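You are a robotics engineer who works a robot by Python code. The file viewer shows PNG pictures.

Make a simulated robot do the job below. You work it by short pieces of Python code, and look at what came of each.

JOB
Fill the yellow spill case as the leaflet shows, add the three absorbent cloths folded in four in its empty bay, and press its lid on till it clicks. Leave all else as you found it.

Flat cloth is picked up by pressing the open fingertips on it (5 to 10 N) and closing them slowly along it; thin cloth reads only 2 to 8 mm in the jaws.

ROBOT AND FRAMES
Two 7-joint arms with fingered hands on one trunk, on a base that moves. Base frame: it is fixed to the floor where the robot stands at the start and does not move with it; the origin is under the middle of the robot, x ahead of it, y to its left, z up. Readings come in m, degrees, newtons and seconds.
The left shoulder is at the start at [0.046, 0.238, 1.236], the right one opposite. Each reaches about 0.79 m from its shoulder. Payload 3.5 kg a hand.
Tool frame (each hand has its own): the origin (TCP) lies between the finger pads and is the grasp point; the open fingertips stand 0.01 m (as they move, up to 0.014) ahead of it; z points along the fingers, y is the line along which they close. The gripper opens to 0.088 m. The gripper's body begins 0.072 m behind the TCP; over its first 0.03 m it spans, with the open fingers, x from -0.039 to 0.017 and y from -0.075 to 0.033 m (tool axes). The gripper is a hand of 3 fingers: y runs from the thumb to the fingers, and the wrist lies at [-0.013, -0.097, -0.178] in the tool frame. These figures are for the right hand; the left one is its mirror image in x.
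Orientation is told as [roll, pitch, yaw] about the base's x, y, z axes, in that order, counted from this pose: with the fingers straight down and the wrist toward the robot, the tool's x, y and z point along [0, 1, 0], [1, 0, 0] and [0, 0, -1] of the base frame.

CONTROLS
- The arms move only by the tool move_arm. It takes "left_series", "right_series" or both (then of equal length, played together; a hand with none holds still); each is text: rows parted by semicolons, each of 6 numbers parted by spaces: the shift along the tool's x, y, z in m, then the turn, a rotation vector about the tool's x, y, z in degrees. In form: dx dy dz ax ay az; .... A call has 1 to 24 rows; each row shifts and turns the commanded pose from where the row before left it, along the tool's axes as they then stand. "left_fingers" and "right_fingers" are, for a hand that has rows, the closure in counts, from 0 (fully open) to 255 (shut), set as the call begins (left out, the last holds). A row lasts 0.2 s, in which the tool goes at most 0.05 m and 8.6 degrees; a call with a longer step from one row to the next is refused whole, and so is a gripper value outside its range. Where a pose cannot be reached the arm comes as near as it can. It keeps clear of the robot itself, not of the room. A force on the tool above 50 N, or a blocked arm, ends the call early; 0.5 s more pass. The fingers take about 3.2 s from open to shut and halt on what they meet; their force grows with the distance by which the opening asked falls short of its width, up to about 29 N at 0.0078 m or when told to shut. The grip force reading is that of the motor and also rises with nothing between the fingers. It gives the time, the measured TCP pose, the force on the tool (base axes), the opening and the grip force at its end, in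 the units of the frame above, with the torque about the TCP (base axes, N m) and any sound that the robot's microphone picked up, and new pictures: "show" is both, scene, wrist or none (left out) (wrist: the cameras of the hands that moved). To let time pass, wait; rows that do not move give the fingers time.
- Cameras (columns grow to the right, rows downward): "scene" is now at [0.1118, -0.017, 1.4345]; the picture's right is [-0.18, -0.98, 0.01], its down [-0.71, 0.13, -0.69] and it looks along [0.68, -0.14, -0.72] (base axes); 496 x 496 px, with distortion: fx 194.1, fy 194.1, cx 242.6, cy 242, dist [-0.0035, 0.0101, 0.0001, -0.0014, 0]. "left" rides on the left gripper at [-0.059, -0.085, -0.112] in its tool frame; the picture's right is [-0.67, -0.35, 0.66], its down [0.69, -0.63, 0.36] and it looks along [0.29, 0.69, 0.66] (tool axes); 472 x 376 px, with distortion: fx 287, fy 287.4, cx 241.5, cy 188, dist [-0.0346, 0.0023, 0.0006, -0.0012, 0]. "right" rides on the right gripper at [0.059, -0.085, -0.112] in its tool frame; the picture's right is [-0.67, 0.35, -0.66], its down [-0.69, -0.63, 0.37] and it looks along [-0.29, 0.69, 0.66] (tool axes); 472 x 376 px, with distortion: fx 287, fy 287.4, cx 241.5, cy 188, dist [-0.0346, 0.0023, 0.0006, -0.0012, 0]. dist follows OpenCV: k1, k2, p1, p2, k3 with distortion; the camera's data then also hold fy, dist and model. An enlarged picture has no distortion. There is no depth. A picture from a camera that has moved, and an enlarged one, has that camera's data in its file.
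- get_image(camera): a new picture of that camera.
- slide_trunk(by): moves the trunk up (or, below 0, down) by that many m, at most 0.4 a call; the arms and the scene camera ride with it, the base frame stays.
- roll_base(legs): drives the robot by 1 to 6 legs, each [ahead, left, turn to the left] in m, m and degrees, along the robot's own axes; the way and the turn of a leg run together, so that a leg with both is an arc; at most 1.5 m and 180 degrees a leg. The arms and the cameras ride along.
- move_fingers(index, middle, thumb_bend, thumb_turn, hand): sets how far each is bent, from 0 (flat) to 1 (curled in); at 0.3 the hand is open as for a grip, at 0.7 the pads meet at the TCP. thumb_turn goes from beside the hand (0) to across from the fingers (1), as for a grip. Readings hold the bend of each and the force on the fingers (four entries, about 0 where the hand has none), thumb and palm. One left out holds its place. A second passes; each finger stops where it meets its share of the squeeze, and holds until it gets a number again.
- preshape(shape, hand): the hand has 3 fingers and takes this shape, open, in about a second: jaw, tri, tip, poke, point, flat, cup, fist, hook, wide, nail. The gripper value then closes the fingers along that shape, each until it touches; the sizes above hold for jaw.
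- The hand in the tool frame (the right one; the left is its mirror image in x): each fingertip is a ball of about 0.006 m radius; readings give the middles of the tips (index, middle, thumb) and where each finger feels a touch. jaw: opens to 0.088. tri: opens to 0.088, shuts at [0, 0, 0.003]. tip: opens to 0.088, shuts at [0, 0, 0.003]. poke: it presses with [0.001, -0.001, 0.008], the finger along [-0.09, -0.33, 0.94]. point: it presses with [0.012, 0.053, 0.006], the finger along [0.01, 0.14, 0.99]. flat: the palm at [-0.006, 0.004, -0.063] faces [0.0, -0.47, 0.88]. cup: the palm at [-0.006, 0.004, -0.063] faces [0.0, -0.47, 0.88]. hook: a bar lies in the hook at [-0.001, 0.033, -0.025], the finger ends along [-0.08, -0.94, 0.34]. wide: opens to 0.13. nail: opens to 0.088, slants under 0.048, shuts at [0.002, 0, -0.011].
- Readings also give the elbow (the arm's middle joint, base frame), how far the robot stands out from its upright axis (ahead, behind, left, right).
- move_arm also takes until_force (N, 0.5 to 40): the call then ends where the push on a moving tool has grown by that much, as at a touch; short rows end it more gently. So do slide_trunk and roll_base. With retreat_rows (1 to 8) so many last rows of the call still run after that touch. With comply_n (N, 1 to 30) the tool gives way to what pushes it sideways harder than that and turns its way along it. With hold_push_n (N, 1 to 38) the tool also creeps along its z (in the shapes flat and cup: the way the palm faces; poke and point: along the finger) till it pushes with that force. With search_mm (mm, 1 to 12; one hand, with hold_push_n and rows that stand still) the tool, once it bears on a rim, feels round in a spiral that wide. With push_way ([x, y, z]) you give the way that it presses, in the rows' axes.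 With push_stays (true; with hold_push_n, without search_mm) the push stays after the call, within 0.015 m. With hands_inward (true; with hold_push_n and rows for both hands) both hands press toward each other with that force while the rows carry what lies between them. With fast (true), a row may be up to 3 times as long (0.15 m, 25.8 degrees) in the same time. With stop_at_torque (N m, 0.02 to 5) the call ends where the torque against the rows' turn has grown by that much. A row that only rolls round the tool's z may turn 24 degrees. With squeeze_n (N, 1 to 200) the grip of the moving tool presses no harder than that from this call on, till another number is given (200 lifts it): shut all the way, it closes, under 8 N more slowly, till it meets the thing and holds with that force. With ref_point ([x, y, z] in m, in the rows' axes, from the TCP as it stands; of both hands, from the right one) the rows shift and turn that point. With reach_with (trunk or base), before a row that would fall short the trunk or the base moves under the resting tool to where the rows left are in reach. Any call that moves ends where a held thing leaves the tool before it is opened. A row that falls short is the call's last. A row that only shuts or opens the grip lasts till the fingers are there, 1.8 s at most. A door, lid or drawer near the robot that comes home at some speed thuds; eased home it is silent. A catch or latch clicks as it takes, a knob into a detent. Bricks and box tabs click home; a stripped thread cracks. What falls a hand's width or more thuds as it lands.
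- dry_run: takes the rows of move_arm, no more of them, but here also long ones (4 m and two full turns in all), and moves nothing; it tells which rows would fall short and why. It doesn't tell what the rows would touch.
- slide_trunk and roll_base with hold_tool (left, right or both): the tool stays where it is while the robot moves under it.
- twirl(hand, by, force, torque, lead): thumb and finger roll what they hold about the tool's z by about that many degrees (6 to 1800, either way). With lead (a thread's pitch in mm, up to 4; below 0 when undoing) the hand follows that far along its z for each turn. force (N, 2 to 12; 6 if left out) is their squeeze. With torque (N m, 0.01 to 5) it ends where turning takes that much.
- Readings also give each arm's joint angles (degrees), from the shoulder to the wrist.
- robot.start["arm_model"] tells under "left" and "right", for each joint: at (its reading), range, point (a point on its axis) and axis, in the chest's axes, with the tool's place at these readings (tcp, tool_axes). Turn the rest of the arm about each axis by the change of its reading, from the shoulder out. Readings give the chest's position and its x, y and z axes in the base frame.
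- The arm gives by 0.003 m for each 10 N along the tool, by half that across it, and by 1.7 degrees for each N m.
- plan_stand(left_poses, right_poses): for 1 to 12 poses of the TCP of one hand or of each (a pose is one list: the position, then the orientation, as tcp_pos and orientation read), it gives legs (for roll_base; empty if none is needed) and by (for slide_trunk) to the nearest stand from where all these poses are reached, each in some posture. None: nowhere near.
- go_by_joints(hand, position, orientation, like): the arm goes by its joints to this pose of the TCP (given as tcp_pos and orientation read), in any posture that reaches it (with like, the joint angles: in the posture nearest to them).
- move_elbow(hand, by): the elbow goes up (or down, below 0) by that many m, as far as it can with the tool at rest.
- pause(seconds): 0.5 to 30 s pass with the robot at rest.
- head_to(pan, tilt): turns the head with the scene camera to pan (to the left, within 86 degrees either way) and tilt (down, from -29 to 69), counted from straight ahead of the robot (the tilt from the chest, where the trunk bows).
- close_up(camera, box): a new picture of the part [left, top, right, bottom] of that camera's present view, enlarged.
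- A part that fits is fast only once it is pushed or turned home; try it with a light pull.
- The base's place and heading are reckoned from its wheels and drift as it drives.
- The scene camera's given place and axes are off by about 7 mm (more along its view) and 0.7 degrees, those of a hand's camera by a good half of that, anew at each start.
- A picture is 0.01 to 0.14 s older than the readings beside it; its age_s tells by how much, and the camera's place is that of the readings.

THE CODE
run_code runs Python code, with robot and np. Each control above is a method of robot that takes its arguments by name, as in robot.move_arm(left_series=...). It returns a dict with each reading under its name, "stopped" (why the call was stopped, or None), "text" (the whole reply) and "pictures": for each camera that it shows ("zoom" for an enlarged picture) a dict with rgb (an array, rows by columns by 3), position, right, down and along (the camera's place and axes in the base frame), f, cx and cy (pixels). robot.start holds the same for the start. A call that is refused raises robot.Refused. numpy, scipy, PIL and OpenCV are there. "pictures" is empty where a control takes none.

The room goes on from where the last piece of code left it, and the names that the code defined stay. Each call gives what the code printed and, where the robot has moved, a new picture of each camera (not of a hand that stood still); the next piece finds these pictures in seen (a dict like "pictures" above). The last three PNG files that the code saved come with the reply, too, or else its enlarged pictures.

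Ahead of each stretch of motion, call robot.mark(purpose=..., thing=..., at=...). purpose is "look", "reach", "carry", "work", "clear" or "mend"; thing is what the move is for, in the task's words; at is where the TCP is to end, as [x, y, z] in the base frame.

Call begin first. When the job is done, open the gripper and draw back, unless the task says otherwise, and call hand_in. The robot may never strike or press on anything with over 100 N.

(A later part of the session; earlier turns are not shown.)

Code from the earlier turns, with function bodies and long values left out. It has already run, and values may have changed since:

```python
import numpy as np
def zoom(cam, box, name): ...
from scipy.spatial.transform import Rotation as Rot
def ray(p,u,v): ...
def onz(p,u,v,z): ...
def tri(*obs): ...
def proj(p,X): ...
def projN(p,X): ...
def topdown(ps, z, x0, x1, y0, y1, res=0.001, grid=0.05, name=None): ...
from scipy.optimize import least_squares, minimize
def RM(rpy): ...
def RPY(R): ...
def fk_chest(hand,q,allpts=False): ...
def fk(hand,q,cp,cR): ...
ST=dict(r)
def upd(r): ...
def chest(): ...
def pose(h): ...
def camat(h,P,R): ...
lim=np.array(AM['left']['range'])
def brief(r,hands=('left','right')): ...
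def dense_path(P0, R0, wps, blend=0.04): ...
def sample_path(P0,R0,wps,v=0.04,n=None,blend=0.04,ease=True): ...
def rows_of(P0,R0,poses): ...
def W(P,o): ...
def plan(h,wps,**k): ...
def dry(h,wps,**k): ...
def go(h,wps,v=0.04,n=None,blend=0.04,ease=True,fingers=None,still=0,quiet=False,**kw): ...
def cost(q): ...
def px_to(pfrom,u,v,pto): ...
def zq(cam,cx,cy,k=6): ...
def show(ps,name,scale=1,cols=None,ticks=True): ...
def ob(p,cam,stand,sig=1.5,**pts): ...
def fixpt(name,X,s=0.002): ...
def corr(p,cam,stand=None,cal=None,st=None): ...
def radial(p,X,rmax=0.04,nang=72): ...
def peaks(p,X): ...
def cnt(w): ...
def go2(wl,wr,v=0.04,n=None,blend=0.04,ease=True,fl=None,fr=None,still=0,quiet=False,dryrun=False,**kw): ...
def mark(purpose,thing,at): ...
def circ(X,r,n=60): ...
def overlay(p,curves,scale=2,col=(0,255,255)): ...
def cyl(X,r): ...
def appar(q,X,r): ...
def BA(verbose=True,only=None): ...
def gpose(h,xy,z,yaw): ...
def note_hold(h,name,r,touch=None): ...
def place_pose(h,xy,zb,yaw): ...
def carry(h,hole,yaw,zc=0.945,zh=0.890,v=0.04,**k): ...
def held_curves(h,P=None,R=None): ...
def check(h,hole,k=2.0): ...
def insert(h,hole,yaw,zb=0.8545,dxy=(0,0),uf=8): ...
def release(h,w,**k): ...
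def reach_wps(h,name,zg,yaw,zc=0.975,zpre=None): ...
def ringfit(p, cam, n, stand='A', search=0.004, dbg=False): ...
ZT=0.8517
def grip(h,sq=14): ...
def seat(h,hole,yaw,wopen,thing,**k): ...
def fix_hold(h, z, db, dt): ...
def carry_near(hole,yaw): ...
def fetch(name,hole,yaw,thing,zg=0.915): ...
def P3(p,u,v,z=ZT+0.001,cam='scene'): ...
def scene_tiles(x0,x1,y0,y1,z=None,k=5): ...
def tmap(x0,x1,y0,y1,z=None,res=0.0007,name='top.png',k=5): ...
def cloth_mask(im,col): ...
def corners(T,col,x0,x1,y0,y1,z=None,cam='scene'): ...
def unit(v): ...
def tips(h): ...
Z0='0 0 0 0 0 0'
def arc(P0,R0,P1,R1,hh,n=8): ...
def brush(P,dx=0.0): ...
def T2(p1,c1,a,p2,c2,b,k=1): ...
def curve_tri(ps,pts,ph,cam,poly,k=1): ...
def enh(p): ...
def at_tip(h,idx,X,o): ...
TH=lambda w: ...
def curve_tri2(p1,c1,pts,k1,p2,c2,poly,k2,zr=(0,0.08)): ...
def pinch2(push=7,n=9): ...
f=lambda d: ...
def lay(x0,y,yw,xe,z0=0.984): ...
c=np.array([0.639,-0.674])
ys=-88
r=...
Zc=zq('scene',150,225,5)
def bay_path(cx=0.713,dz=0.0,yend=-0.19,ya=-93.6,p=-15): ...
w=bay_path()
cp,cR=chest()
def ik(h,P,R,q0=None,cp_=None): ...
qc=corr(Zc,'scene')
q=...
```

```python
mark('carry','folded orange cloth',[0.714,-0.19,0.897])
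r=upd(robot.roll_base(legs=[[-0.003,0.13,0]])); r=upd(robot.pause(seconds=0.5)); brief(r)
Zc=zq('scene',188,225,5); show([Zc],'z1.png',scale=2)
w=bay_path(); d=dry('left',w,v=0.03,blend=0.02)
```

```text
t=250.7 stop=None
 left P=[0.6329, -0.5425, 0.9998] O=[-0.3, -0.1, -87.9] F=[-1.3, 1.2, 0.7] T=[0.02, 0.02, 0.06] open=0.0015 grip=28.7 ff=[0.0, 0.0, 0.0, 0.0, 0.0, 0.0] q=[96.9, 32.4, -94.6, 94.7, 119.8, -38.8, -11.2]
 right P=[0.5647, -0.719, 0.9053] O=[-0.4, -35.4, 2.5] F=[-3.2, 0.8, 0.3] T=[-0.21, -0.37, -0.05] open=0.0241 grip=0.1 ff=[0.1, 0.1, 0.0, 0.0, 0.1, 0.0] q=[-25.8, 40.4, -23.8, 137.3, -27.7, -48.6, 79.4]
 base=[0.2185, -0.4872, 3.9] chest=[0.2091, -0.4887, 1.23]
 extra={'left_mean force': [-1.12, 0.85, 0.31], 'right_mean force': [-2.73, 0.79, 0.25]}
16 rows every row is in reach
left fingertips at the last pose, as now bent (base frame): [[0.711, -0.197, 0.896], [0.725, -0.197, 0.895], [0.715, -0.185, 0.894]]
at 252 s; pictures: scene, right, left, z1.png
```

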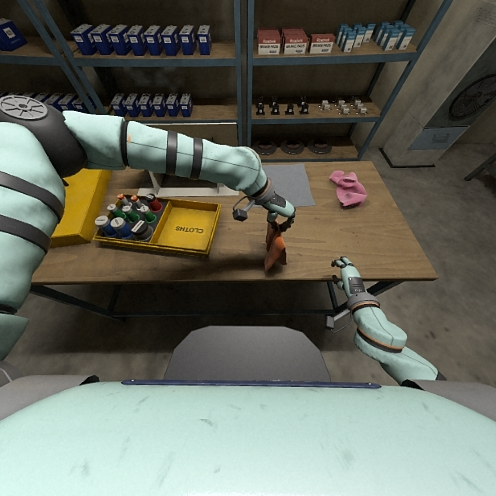

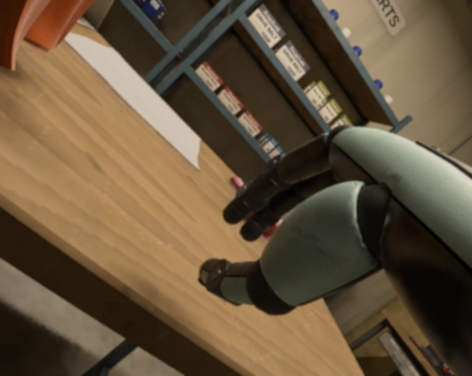

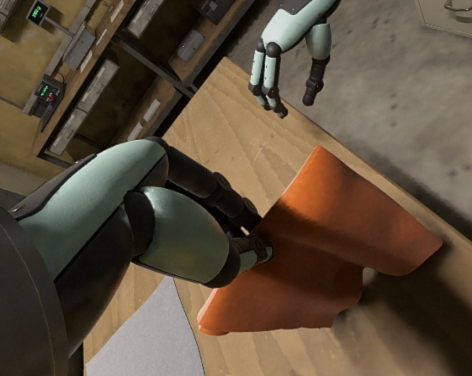

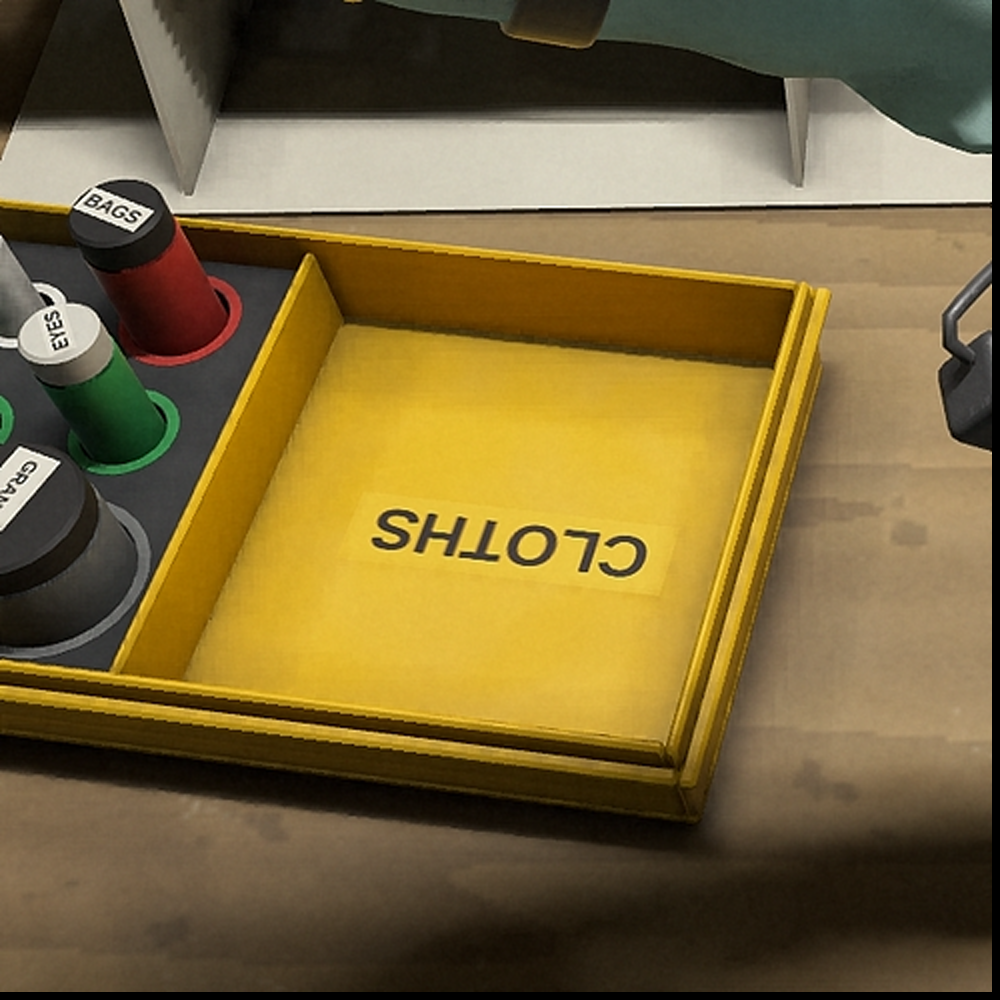

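```python
qc=corr(Zc,'scene')
a,b,cdiv=onz(qc,801/2,284/2,0.9),onz(qc,668/2,747/2,0.9),onz(qc,309/2,256/2,0.8905); print(a,b,cdiv)
cx=(a[0]+b[0])/2+0.006+0.004; print(cx)
w=bay_path(cx=cx)
r=go('left',w,v=0.028,blend=0.02,still=2)
show([zq('scene',188,222,5),robot.get_image(camera='left')['pictures']['left']],'z1.png',scale=2)
```

```text
[ 0.8023 -0.3451  0.9   ] [ 0.6066 -0.3321  0.9   ] [ 0.8119 -0.1554  0.8905]
0.7144137939757231
t=255.9 stop=None
 left P=[0.7175, -0.1897, 0.8963] O=[0.0, -15.0, -93.8] F=[0.5, 1.2, 1.2] T=[0.08, -0.04, -0.09] open=0.0015 grip=28.8 ff=[0.1, 0.0, 0.0, 0.1, 0.0, 0.0] q=[51.6, 44.2, -41.6, 46.7, 148.6, -103.4, -67.4]
 base=[0.2185, -0.4872, 3.9] chest=[0.209, -0.4879, 1.2302]
 extra={'left_mean force': [0.66, 1.43, 0.75], 'right_mean force': [-3.06, 1.22, 0.4], "left joints allow a turn about the tool's z of": [20.0, -70.0]}
at 256 s; pictures: scene, left, z1.png
```

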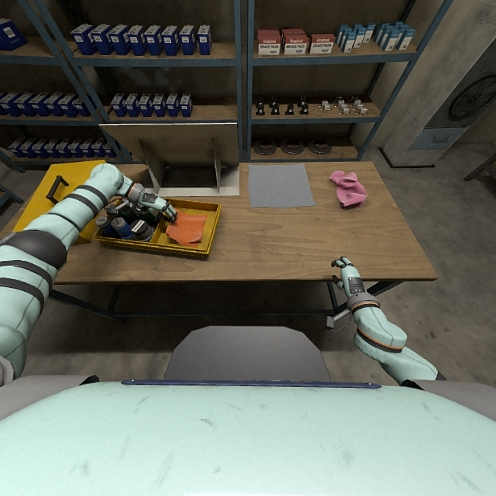

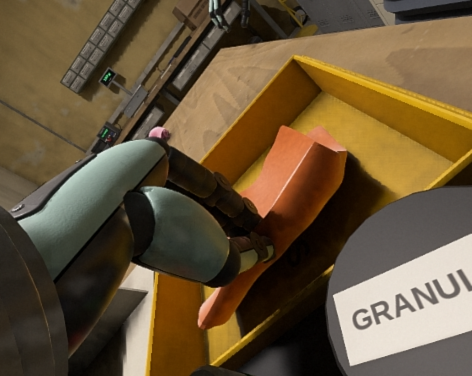

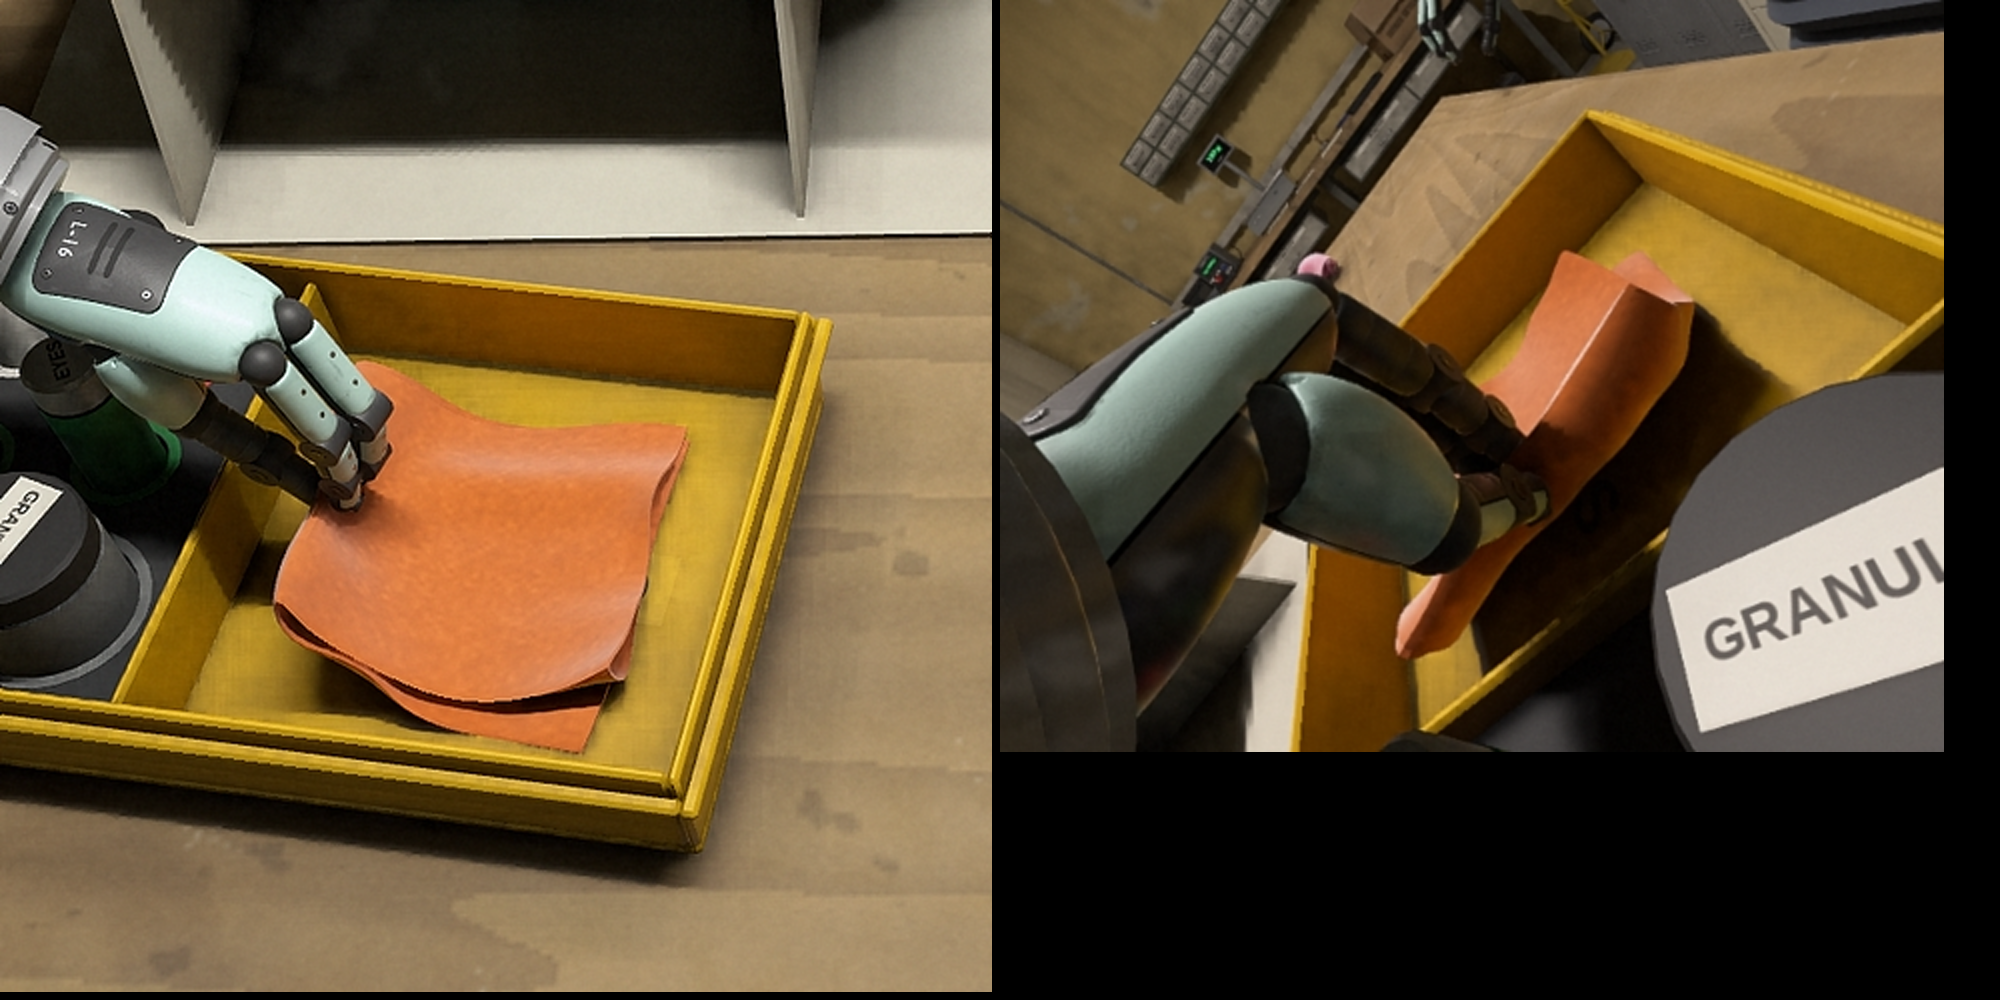

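```python
def let_go_bay():
    P,R=pose('left')
    r=go('left',[(P+[0,0.002,0.004],R)],n=4,ease=False,fingers=cnt(0.026),quiet=True)
    return go('left',[(P+[0,0.010,0.025],R),W([P[0],P[1]-0.01,0.98],[0,-8,-88]),W([0.72,-0.43,0.96],[0,-8,-25])],v=0.035,blend=0.02,still=1)
mark('clear','folded orange cloth',[0.72,-0.43,0.96])
r=let_go_bay()
T=tmap(0.55,1.15,-0.78,-0.1,res=0.0006)
CG=corners(T,'grey',0.82,1.14,-0.75,-0.42)
show([zq('scene',188,222,5)],'z1.png',scale=2)
```

```text
t=261.7 stop=None
 left P=[0.7205, -0.4296, 0.9597] O=[0.0, -8.1, -25.1] F=[-0.4, -0.2, -0.3] T=[-0.07, 0.02, -0.12] open=0.0272 grip=0.1 ff=[0.1, 0.1, 0.0, 0.1, 0.1, 0.1] q=[51.9, 33.6, -52.1, 105.2, 53.1, -79.7, 65.5]
 base=[0.2185, -0.4872, 3.9] chest=[0.2089, -0.4889, 1.2297]
 extra={"left joints allow a turn about the tool's z of": [270.0, -90.0]}
grey {'NL': [0.838, -0.459], 'NR': [0.8665, -0.7165], 'FR': [1.126, -0.6915], 'FL': [1.098, -0.4345]} area 0.06711
at 262 s; pictures: scene, left, top.png, z1.png
```

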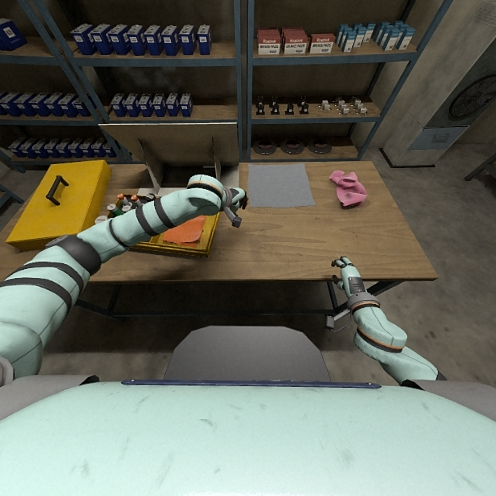

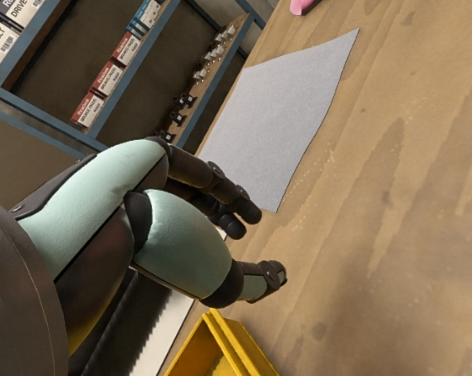

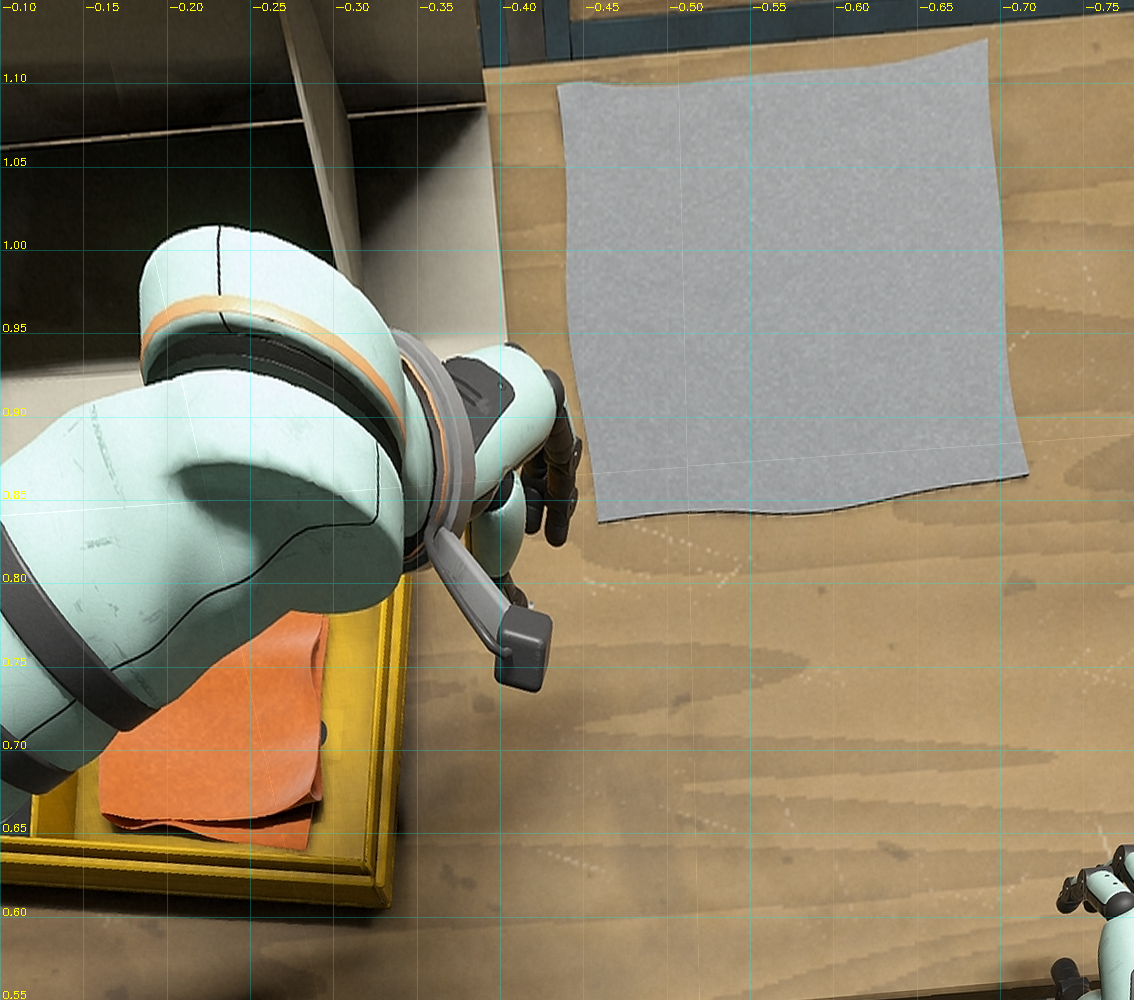

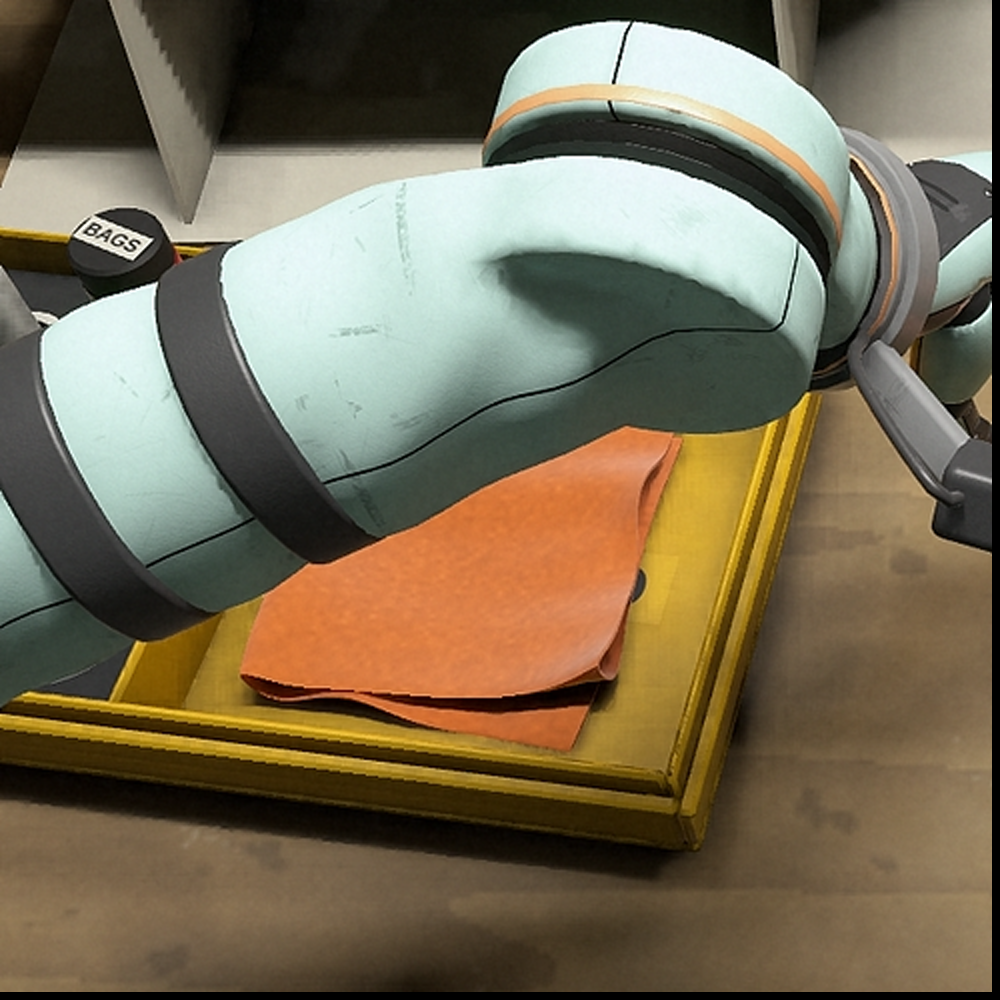

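```python
u=unit(CG['FL']-CG['NL']+CG['FR']-CG['NR']); w_=np.array([-u[1],u[0],0]); yg=np.degrees(np.arctan2(u[1],u[0])); print(yg)
al=CG['NL']+0.021*u-0.032*w_; ar=CG['NR']+0.019*u+0.032*w_
ol=[0,-20,-12]; orr=[0,-20,yg]
wl=[at_tip('left',TH(0.024),[al[0]-0.015,al[1],0.89],ol),at_tip('left',TH(0.024),[al[0],al[1],0.8595],ol)]
wr=[at_tip('right',TH(0.024),[ar[0]-0.02,ar[1],0.89],orr),at_tip('right',TH(0.024),[ar[0],ar[1],0.8595],orr)]
d=go2(wl,wr,blend=0.012,dryrun=True)
```

```text
5.442934373716746
11 every row is in reach
left fingertips at the last pose, as now bent (base frame): [[0.896, -0.501, 0.872], [0.899, -0.487, 0.872], [0.861, -0.489, 0.86]]
right fingertips at the last pose, as now bent (base frame): [[0.915, -0.674, 0.871], [0.917, -0.688, 0.871], [0.883, -0.682, 0.86]]
at 262 s; pictures: scene
```

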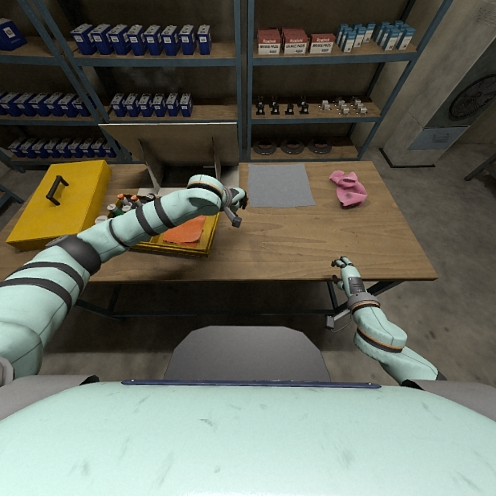

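```python
mark('reach','near rim of the grey cloth',wr[-1][0])
r=go2(wl,wr,blend=0.012,fl=cnt(0.024),fr=cnt(0.024),quiet=True)
def drag2(vec,n,push=5,pre=2):
    Pl,Rl=pose('left');Pr,Rr=pose('right'); vec=np.array(vec,float)
    wts=np.ones(n); wts[0]=0.5; wts[-1]=0.5; wts/=wts.sum()
    f=lambda d:'%.5f %.5f %.5f 0 0 0'%tuple(d)
    way=Rr.T@np.array([0,0,-1.])
    r=upd(robot.move_arm(left_series=';'.join([Z0]*pre+[f(Rl.T@vec*k) for k in wts]),right_series=';'.join([Z0]*pre+[f(Rr.T@vec*k) for k in wts]),hold_push_n=push,push_way=[float(x) for x in way])); brief(r); return r
mark('work','draw the grey cloth nearer',wr[-1][0]-0.22*u)
r=drag2(-0.22*u,14)
sh=-0.22*u
ml=(CG['NL']+CG['FL'])/2+sh-0.031*w_; mr=(CG['NR']+CG['FR'])/2+sh+0.031*w_
Pl,Rl=pose('left');Pr,Rr=pose('right')
mark('reach','middle line of the grey cloth',[mr[0],mr[1],0.862])
r=go2([(Pl+[0,0,0.025],Rl),W([ml[0],ml[1],0.882],[0,0,yg])],[(Pr+[0,0,0.025],Rr),W([mr[0],mr[1],0.882],[0,0,yg])],v=0.03,blend=0.012,fl=cnt(0.038),fr=cnt(0.038),still=1)
T=tmap(0.55,0.95,-0.8,-0.35,res=0.0005); print(ml,mr)
```

```text
t=268.6 stop=None
 left P=[0.6593, -0.5136, 0.867] O=[-0.1, -20.0, -12.0] F=[-0.3, -0.5, 6.0] T=[0.2, 0.13, -0.01] open=0.0258 grip=0.2 ff=[0.0, 0.0, 0.0, 0.1, 0.1, 0.1] q=[27.4, 9.6, -55.2, 100.6, 3.3, -79.8, 77.4]
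 right P=[0.6803, -0.7009, 0.8691] O=[0.2, -20.3, 5.2] F=[-0.9, -1.0, 5.8] T=[0.16, -0.25, 0.0] open=0.0248 grip=0.0 ff=[0.1, 0.0, 0.1, 0.0, 0.0, 0.0] q=[3.4, 40.4, -25.4, 119.3, 13.7, -62.2, 65.1]
 base=[0.2185, -0.4872, 3.9] chest=[0.2082, -0.4888, 1.2296]
 extra={"left joints allow a turn about the tool's z of": [80.0, -20.0], "right joints allow a turn about the tool's z of": [70.0, -60.0]}
t=270.9 stop=None
 left P=[0.752, -0.4993, 0.8797] O=[0.0, 0.0, 5.8] F=[-0.8, 0.4, -0.7] T=[-0.05, -0.02, -0.12] open=0.0371 grip=0.1 ff=[0.0, 0.1, 0.0, 0.0, 0.0, 0.1] q=[46.9, -1.3, -39.4, 72.8, 27.7, -97.1, 83.6]
 right P=[0.7738, -0.6945, 0.8794] O=[0.0, 0.3, 5.5] F=[-0.8, -1.3, -0.8] T=[0.01, -0.29, 0.1] open=0.0385 grip=0.1 ff=[0.0, 0.1, 0.1, 0.1, 0.0, 0.0] q=[30.3, 38.0, -26.5, 95.6, 50.1, -82.8, 57.6]
 base=[0.2185, -0.4872, 3.9] chest=[0.2105, -0.4896, 1.2296]
 extra={"left joints allow a turn about the tool's z of": [110.0, -30.0], "right joints allow a turn about the tool's z of": [120.0, -120.0]}
[ 0.7519 -0.4985  0.8527] [ 0.7743 -0.694   0.8527]
at 271 s; pictures: scene, right, left, top.png
```

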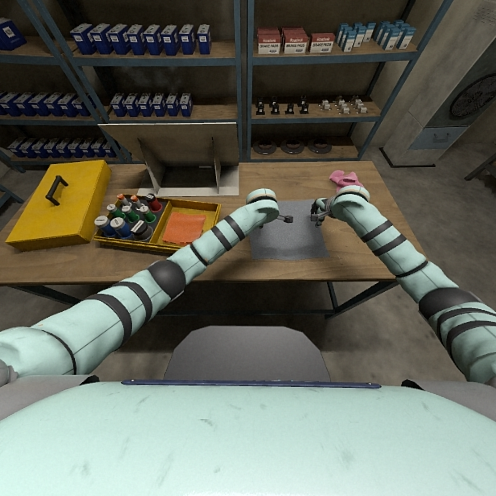

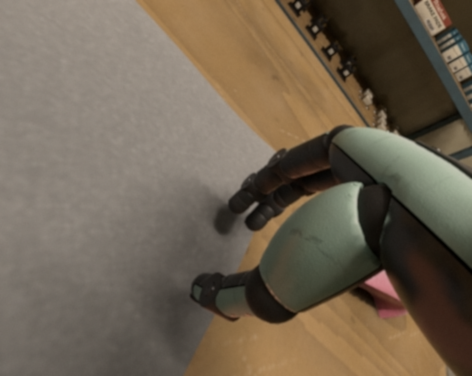

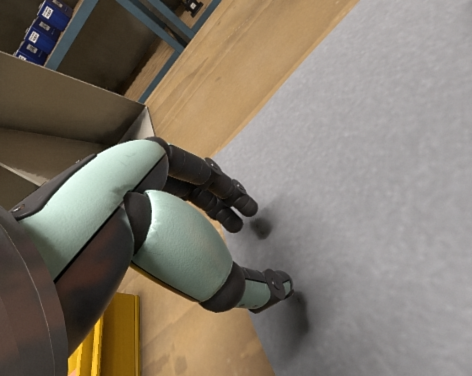

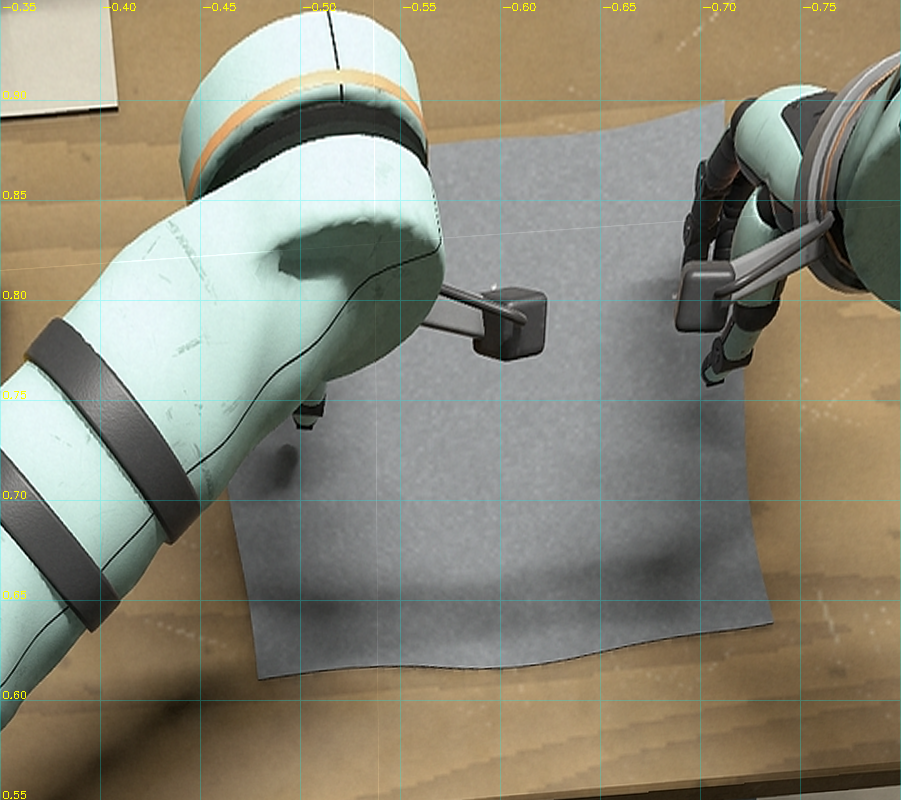

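```python
ml=np.array([0.744,-0.497]); mr=np.array([0.766,-0.693]); yw=6.0
def press_half2(ml,mr,yw):
    r=go2([W([*ml,0.864],[0,0,yw])],[W([*mr,0.864],[0,0,yw])],n=3,ease=False,quiet=True)
    r=upd(robot.move_arm(left_series=';'.join([Z0]*4),right_series=';'.join([Z0]*4),hold_push_n=9)); brief(r)
    r=upd(robot.move_arm(left_series=';'.join([Z0]*4),right_series=';'.join([Z0]*4),hold_push_n=9,left_fingers=cnt(0.02),right_fingers=cnt(0.02))); brief(r)
    show([zq('left',290,230,2),zq('right',190,230,2)],'pinch.png',scale=2)
mark('work','fold the grey cloth in half',[*mr,0.861])
press_half2(ml,mr,yw)
```

```text
t=273.1 stop=None
 left P=[0.7434, -0.4962, 0.8601] O=[-0.1, -0.3, 5.8] F=[-0.4, 0.0, 9.5] T=[-0.07, 0.01, -0.12] open=0.0384 grip=0.0 ff=[0.0, 0.0, 0.1, 0.0, 0.0, 0.1] q=[44.9, -0.8, -41.2, 72.3, 25.6, -93.9, 83.7]
 right P=[0.7659, -0.6924, 0.8617] O=[-0.3, -0.4, 6.0] F=[-1.0, -1.3, 10.3] T=[0.14, -0.43, 0.24] open=0.0371 grip=0.1 ff=[0.0, 0.0, 0.0, 0.0, 0.0, 0.0] q=[28.4, 37.3, -27.6, 94.9, 46.7, -79.1, 56.5]
 base=[0.2185, -0.4872, 3.9] chest=[0.2074, -0.4889, 1.2297]
 extra={'left_mean force': [-0.17, -0.07, 6.06], 'right_mean force': [-0.12, -1.32, 7.01], "left joints allow a turn about the tool's z of": [110.0, -30.0], "right joints allow a turn about the tool's z of": [120.0, -120.0]}
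t=275.3 stop=None
 left P=[0.744, -0.4963, 0.8587] O=[-0.1, -0.3, 5.8] F=[0.4, 0.9, 10.6] T=[-0.25, 0.08, -0.01] open=0.0116 grip=0.9 ff=[0.1, 0.1, 0.0, 0.0, 0.0, 0.0] q=[44.8, -0.8, -41.3, 72.2, 25.3, -93.6, 83.7]
 right P=[0.7665, -0.6929, 0.8604] O=[-0.3, -0.3, 6.0] F=[1.7, -2.3, 10.4] T=[0.18, -0.31, 0.22] open=0.0111 grip=1.3 ff=[0.0, 0.0, 0.0, 0.0, 0.1, 0.0] q=[28.4, 37.2, -27.6, 94.7, 46.7, -79.1, 56.4]
 base=[0.2185, -0.4872, 3.9] chest=[0.2081, -0.4891, 1.2297]
 extra={'left_mean force': [0.3, 0.8, 7.51], 'right_mean force': [0.43, -1.72, 7.47], "left joints allow a turn about the tool's z of": [110.0, -30.0], "right joints allow a turn about the tool's z of": [120.0, -120.0]}
at 275 s; pictures: scene, right, left, pinch.png
```

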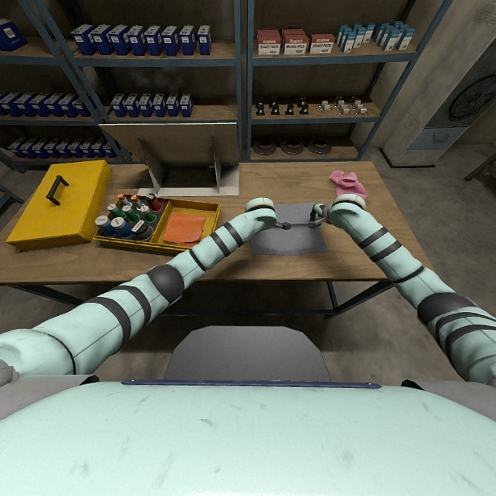

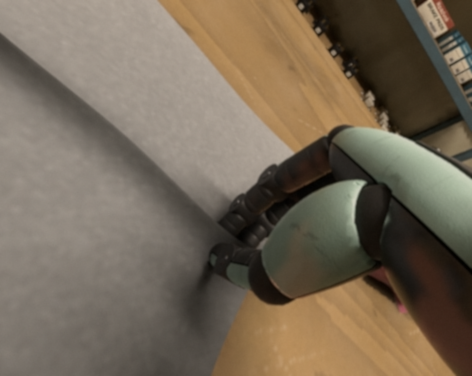

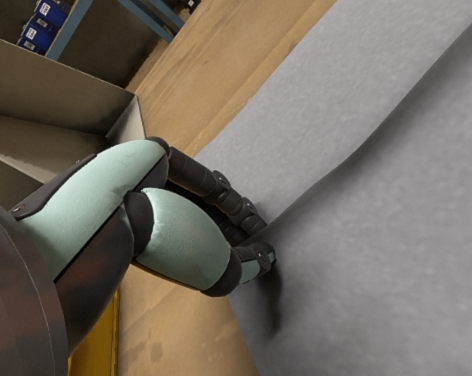

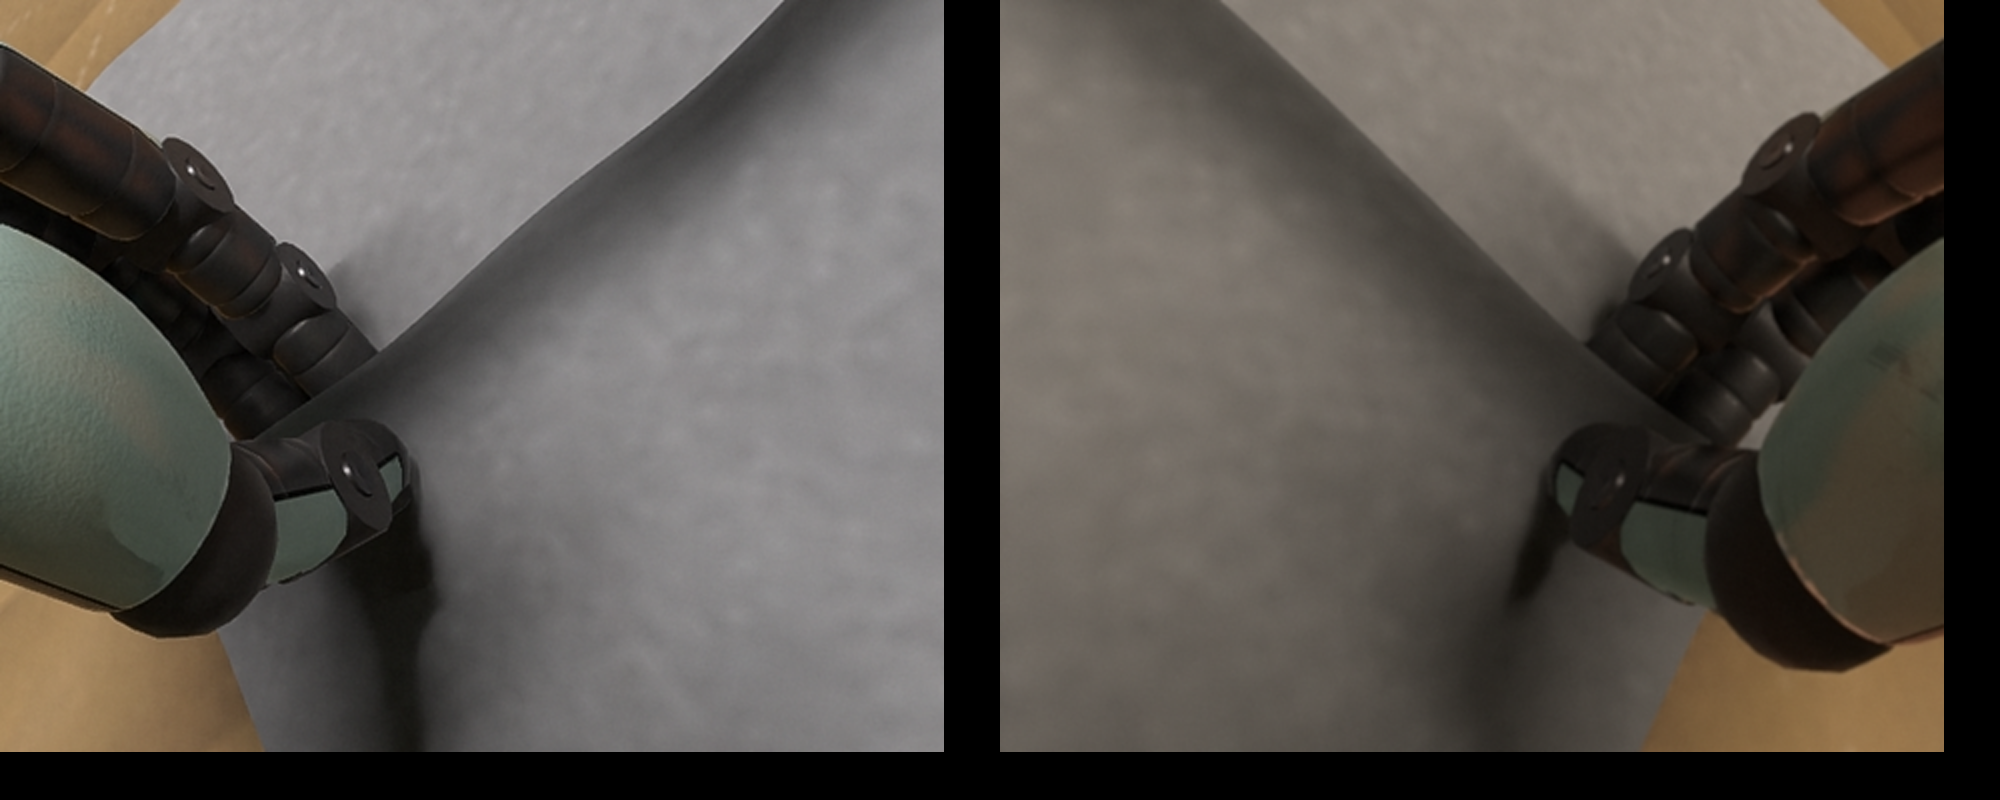

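```python
print(pose('left'),pose('right'))
print(ml,mr,yw)
```

```text
(array([ 0.744 , -0.4963,  0.8587]), array([[-0.101 ,  0.9949,  0.0054],
       [ 0.9949,  0.1011, -0.0012],
       [-0.0017,  0.0052, -1.    ]])) (array([ 0.7665, -0.6929,  0.8604]), array([[-0.1045,  0.9945,  0.0058],
       [ 0.9945,  0.1045, -0.0047],
       [-0.0052,  0.0052, -1.    ]]))
[ 0.744 -0.497] [ 0.766 -0.693] 6.0
at 275 s; pictures: none, as the robot has not moved
```

```python
mark('work','grey cloth',[0.744,-0.496,0.885])
r=upd(robot.move_arm(left_series=';'.join([Z0]*5),right_series=';'.join([Z0]*5),hold_push_n=7,left_fingers=255,right_fingers=255,squeeze_n=200)); brief(r)
r=go2([W([*ml,0.885],[0,0,yw])],[W([*mr,0.885],[0,0,yw])],n=4)
show([zq('left',290,230,2),zq('right',190,230,2)],'pinch.png',scale=2)
```

```text
t=277.0 stop=None
 left P=[0.7435, -0.4967, 0.8596] O=[-0.1, -0.2, 5.8] F=[-0.4, 0.4, 7.7] T=[-0.18, 0.03, -0.21] open=0.0001 grip=29.0 ff=[0.0, 0.0, 0.1, 0.0, 0.0, 0.0] q=[44.8, -0.8, -41.1, 72.4, 25.5, -94.0, 83.7]
 right P=[0.7661, -0.6926, 0.8606] O=[-0.4, -0.1, 6.0] F=[-0.6, -2.6, 8.0] T=[0.19, -0.28, 0.3] open=0.0046 grip=28.7 ff=[0.0, 0.0, 0.0, 0.0, 0.1, 0.0] q=[28.5, 37.2, -27.6, 94.8, 46.9, -79.5, 56.5]
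 base=[0.2185, -0.4872, 3.9] chest=[0.2083, -0.4894, 1.2296]
 extra={'left_mean force': [-0.7, 0.56, 8.05], 'right_mean force': [-1.04, -2.55, 7.53], "left joints allow a turn about the tool's z of": [110.0, -30.0], "right joints allow a turn about the tool's z of": [120.0, -120.0]}
t=278.3 stop=None
 left P=[0.7448, -0.4969, 0.8826] O=[0.0, 0.1, 6.3] F=[-0.5, 1.0, 0.6] T=[-0.26, 0.12, -0.37] open=0.0 grip=28.8 ff=[0.0, 0.0, 0.0, 0.0, 0.1, 0.1] q=[45.1, -1.8, -38.3, 75.6, 27.0, -99.6, 83.8]
 right P=[0.7667, -0.6934, 0.8821] O=[0.3, 0.1, 6.0] F=[-0.7, 0.1, -1.0] T=[0.07, -0.24, 0.0] open=0.0004 grip=29.1 ff=[0.0, 0.0, 0.0, 0.1, 0.1, 0.0] q=[29.2, 38.4, -26.1, 97.7, 50.5, -83.5, 58.0]
 base=[0.2185, -0.4872, 3.9] chest=[0.2107, -0.4895, 1.2296]
 extra={"left joints allow a turn about the tool's z of": [110.0, -20.0], "right joints allow a turn about the tool's z of": [120.0, -130.0]}
at 278 s; pictures: scene, right, left, pinch.png
```

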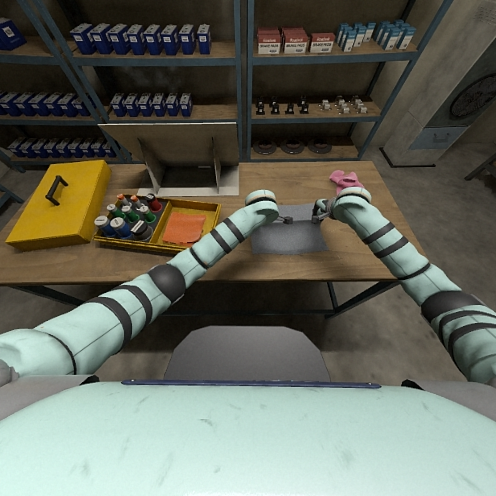

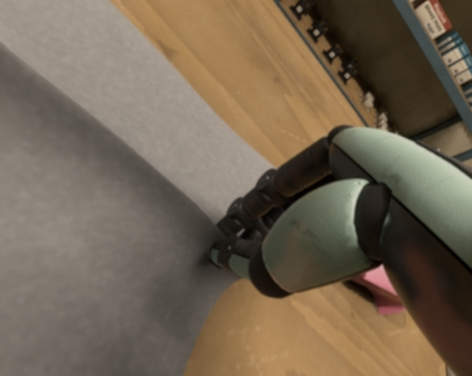

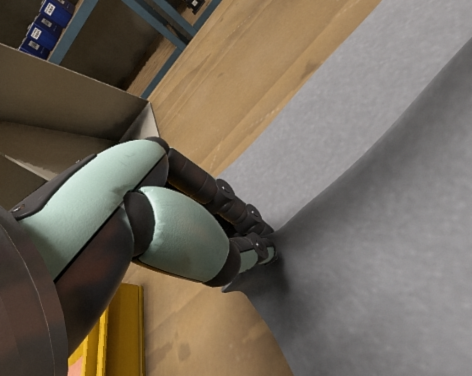

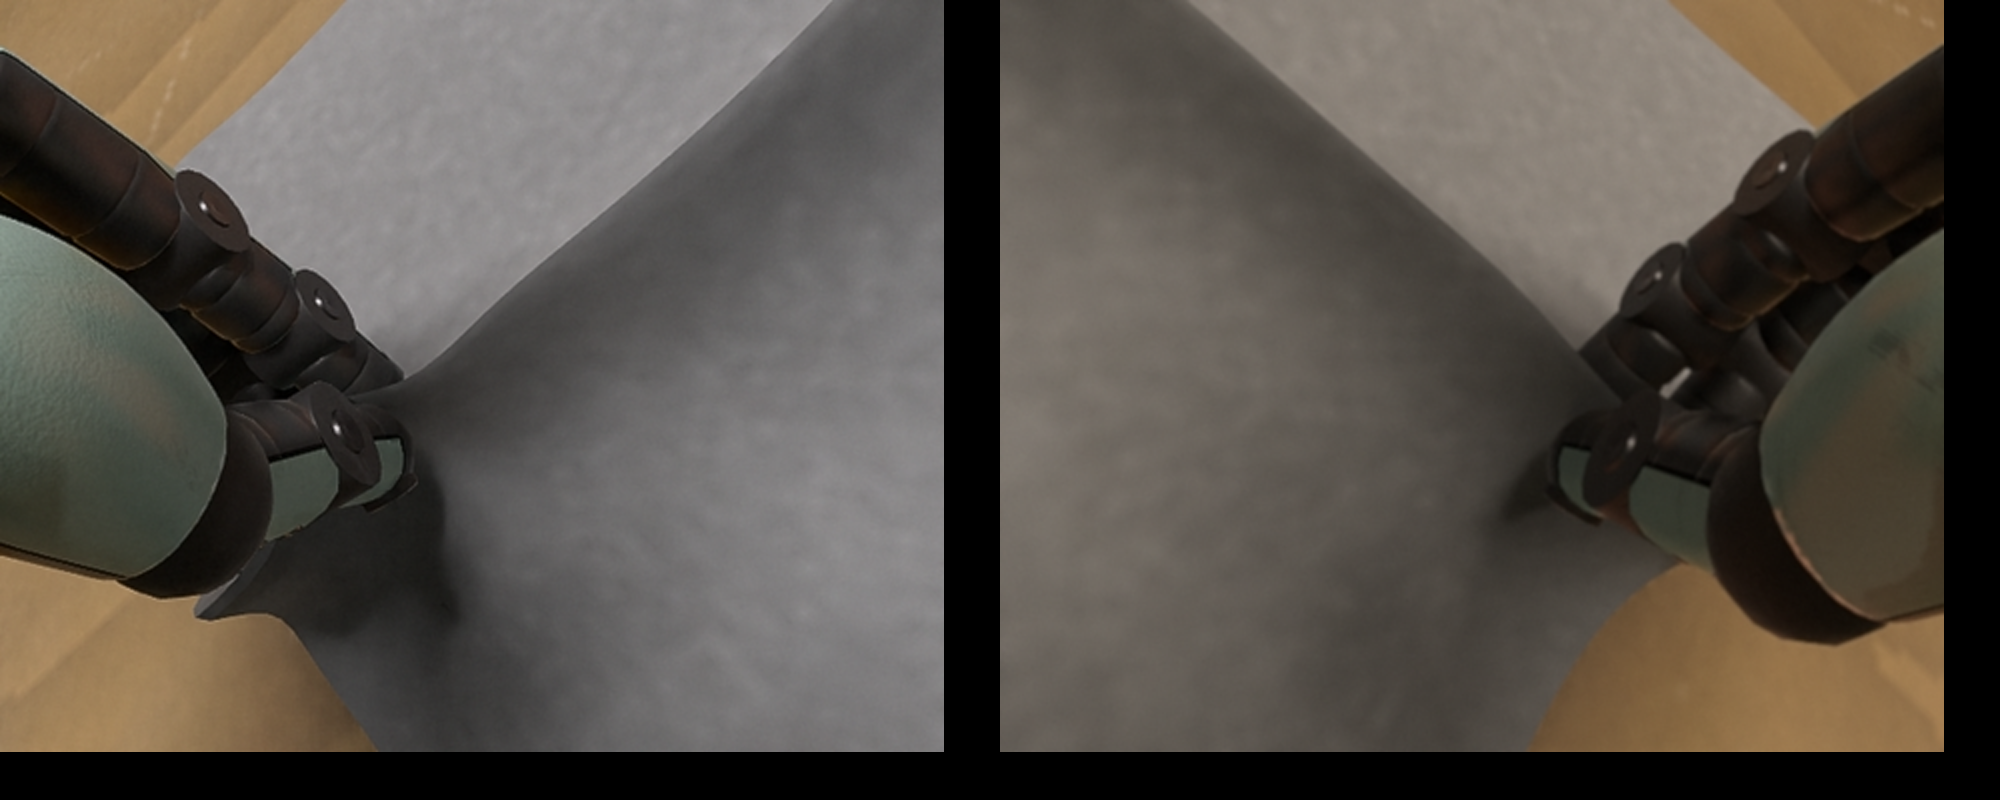

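```python
ex=np.array([np.cos(np.radians(yw)),np.sin(np.radians(yw))])
pl=ml+0.035*ex; pr=mr+0.035*ex
mark('work','grey cloth',[*pl,0.984])
r=go2([W([*(ml+0.012*ex),0.94],[0,0,yw]),W([*pl,0.984],[0,0,yw])],[W([*(mr+0.012*ex),0.94],[0,0,yw]),W([*pr,0.984],[0,0,yw])],v=0.022,blend=0.015)
def lay2(p0,yw,L,z0=0.984):
    e=np.array([np.cos(np.radians(yw)),np.sin(np.radians(yw))]); p0=np.array(p0)
    f=lambda s,z,p: W([*(p0-e*s*L),z],[0,p,yw])
    return [f(0.14,z0,-10),f(0.36,ZT+0.113,-20),f(0.64,ZT+0.068,-32),f(0.86,ZT+0.035,-42),f(1,ZT+0.022,-45)]
go2(lay2(pl,yw,0.15),lay2(pr,yw,0.15),v=0.022,blend=0.015,dryrun=True)
show([zq('scene',295,225,4),zq('left',236,188,1)],'pinch.png',scale=2)
```

```text
t=280.0 stop=None
 left P=[0.7788, -0.4937, 0.9837] O=[0.4, 0.0, 5.8] F=[-2.5, 0.8, -0.4] T=[-0.11, -0.22, -0.16] open=0.0 grip=29.2 ff=[0.0, 0.1, 0.0, 0.1, 0.1, 0.0] q=[60.0, 2.8, -37.2, 75.8, 45.5, -111.6, 89.3]
 right P=[0.801, -0.6892, 0.9836] O=[0.2, 0.1, 6.0] F=[-1.2, 0.1, -0.3] T=[-0.14, -0.28, -0.08] open=0.0 grip=28.8 ff=[0.0, 0.0, 0.0, 0.0, 0.0, 0.0] q=[41.3, 40.3, -22.4, 97.2, 64.4, -98.4, 62.1]
 base=[0.2185, -0.4872, 3.9] chest=[0.2111, -0.4894, 1.2297]
 extra={"left joints allow a turn about the tool's z of": [110.0, -50.0], "right joints allow a turn about the tool's z of": [90.0, -120.0]}
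15 every row is in reach
left fingertips at the last pose, as now bent (base frame): [[0.636, -0.514, 0.874], [0.63, -0.5, 0.873], [0.628, -0.51, 0.87]]
right fingertips at the last pose, as now bent (base frame): [[0.656, -0.7, 0.874], [0.656, -0.714, 0.874], [0.648, -0.705, 0.867]]
at 280 s; pictures: scene, right, left, pinch.png
```

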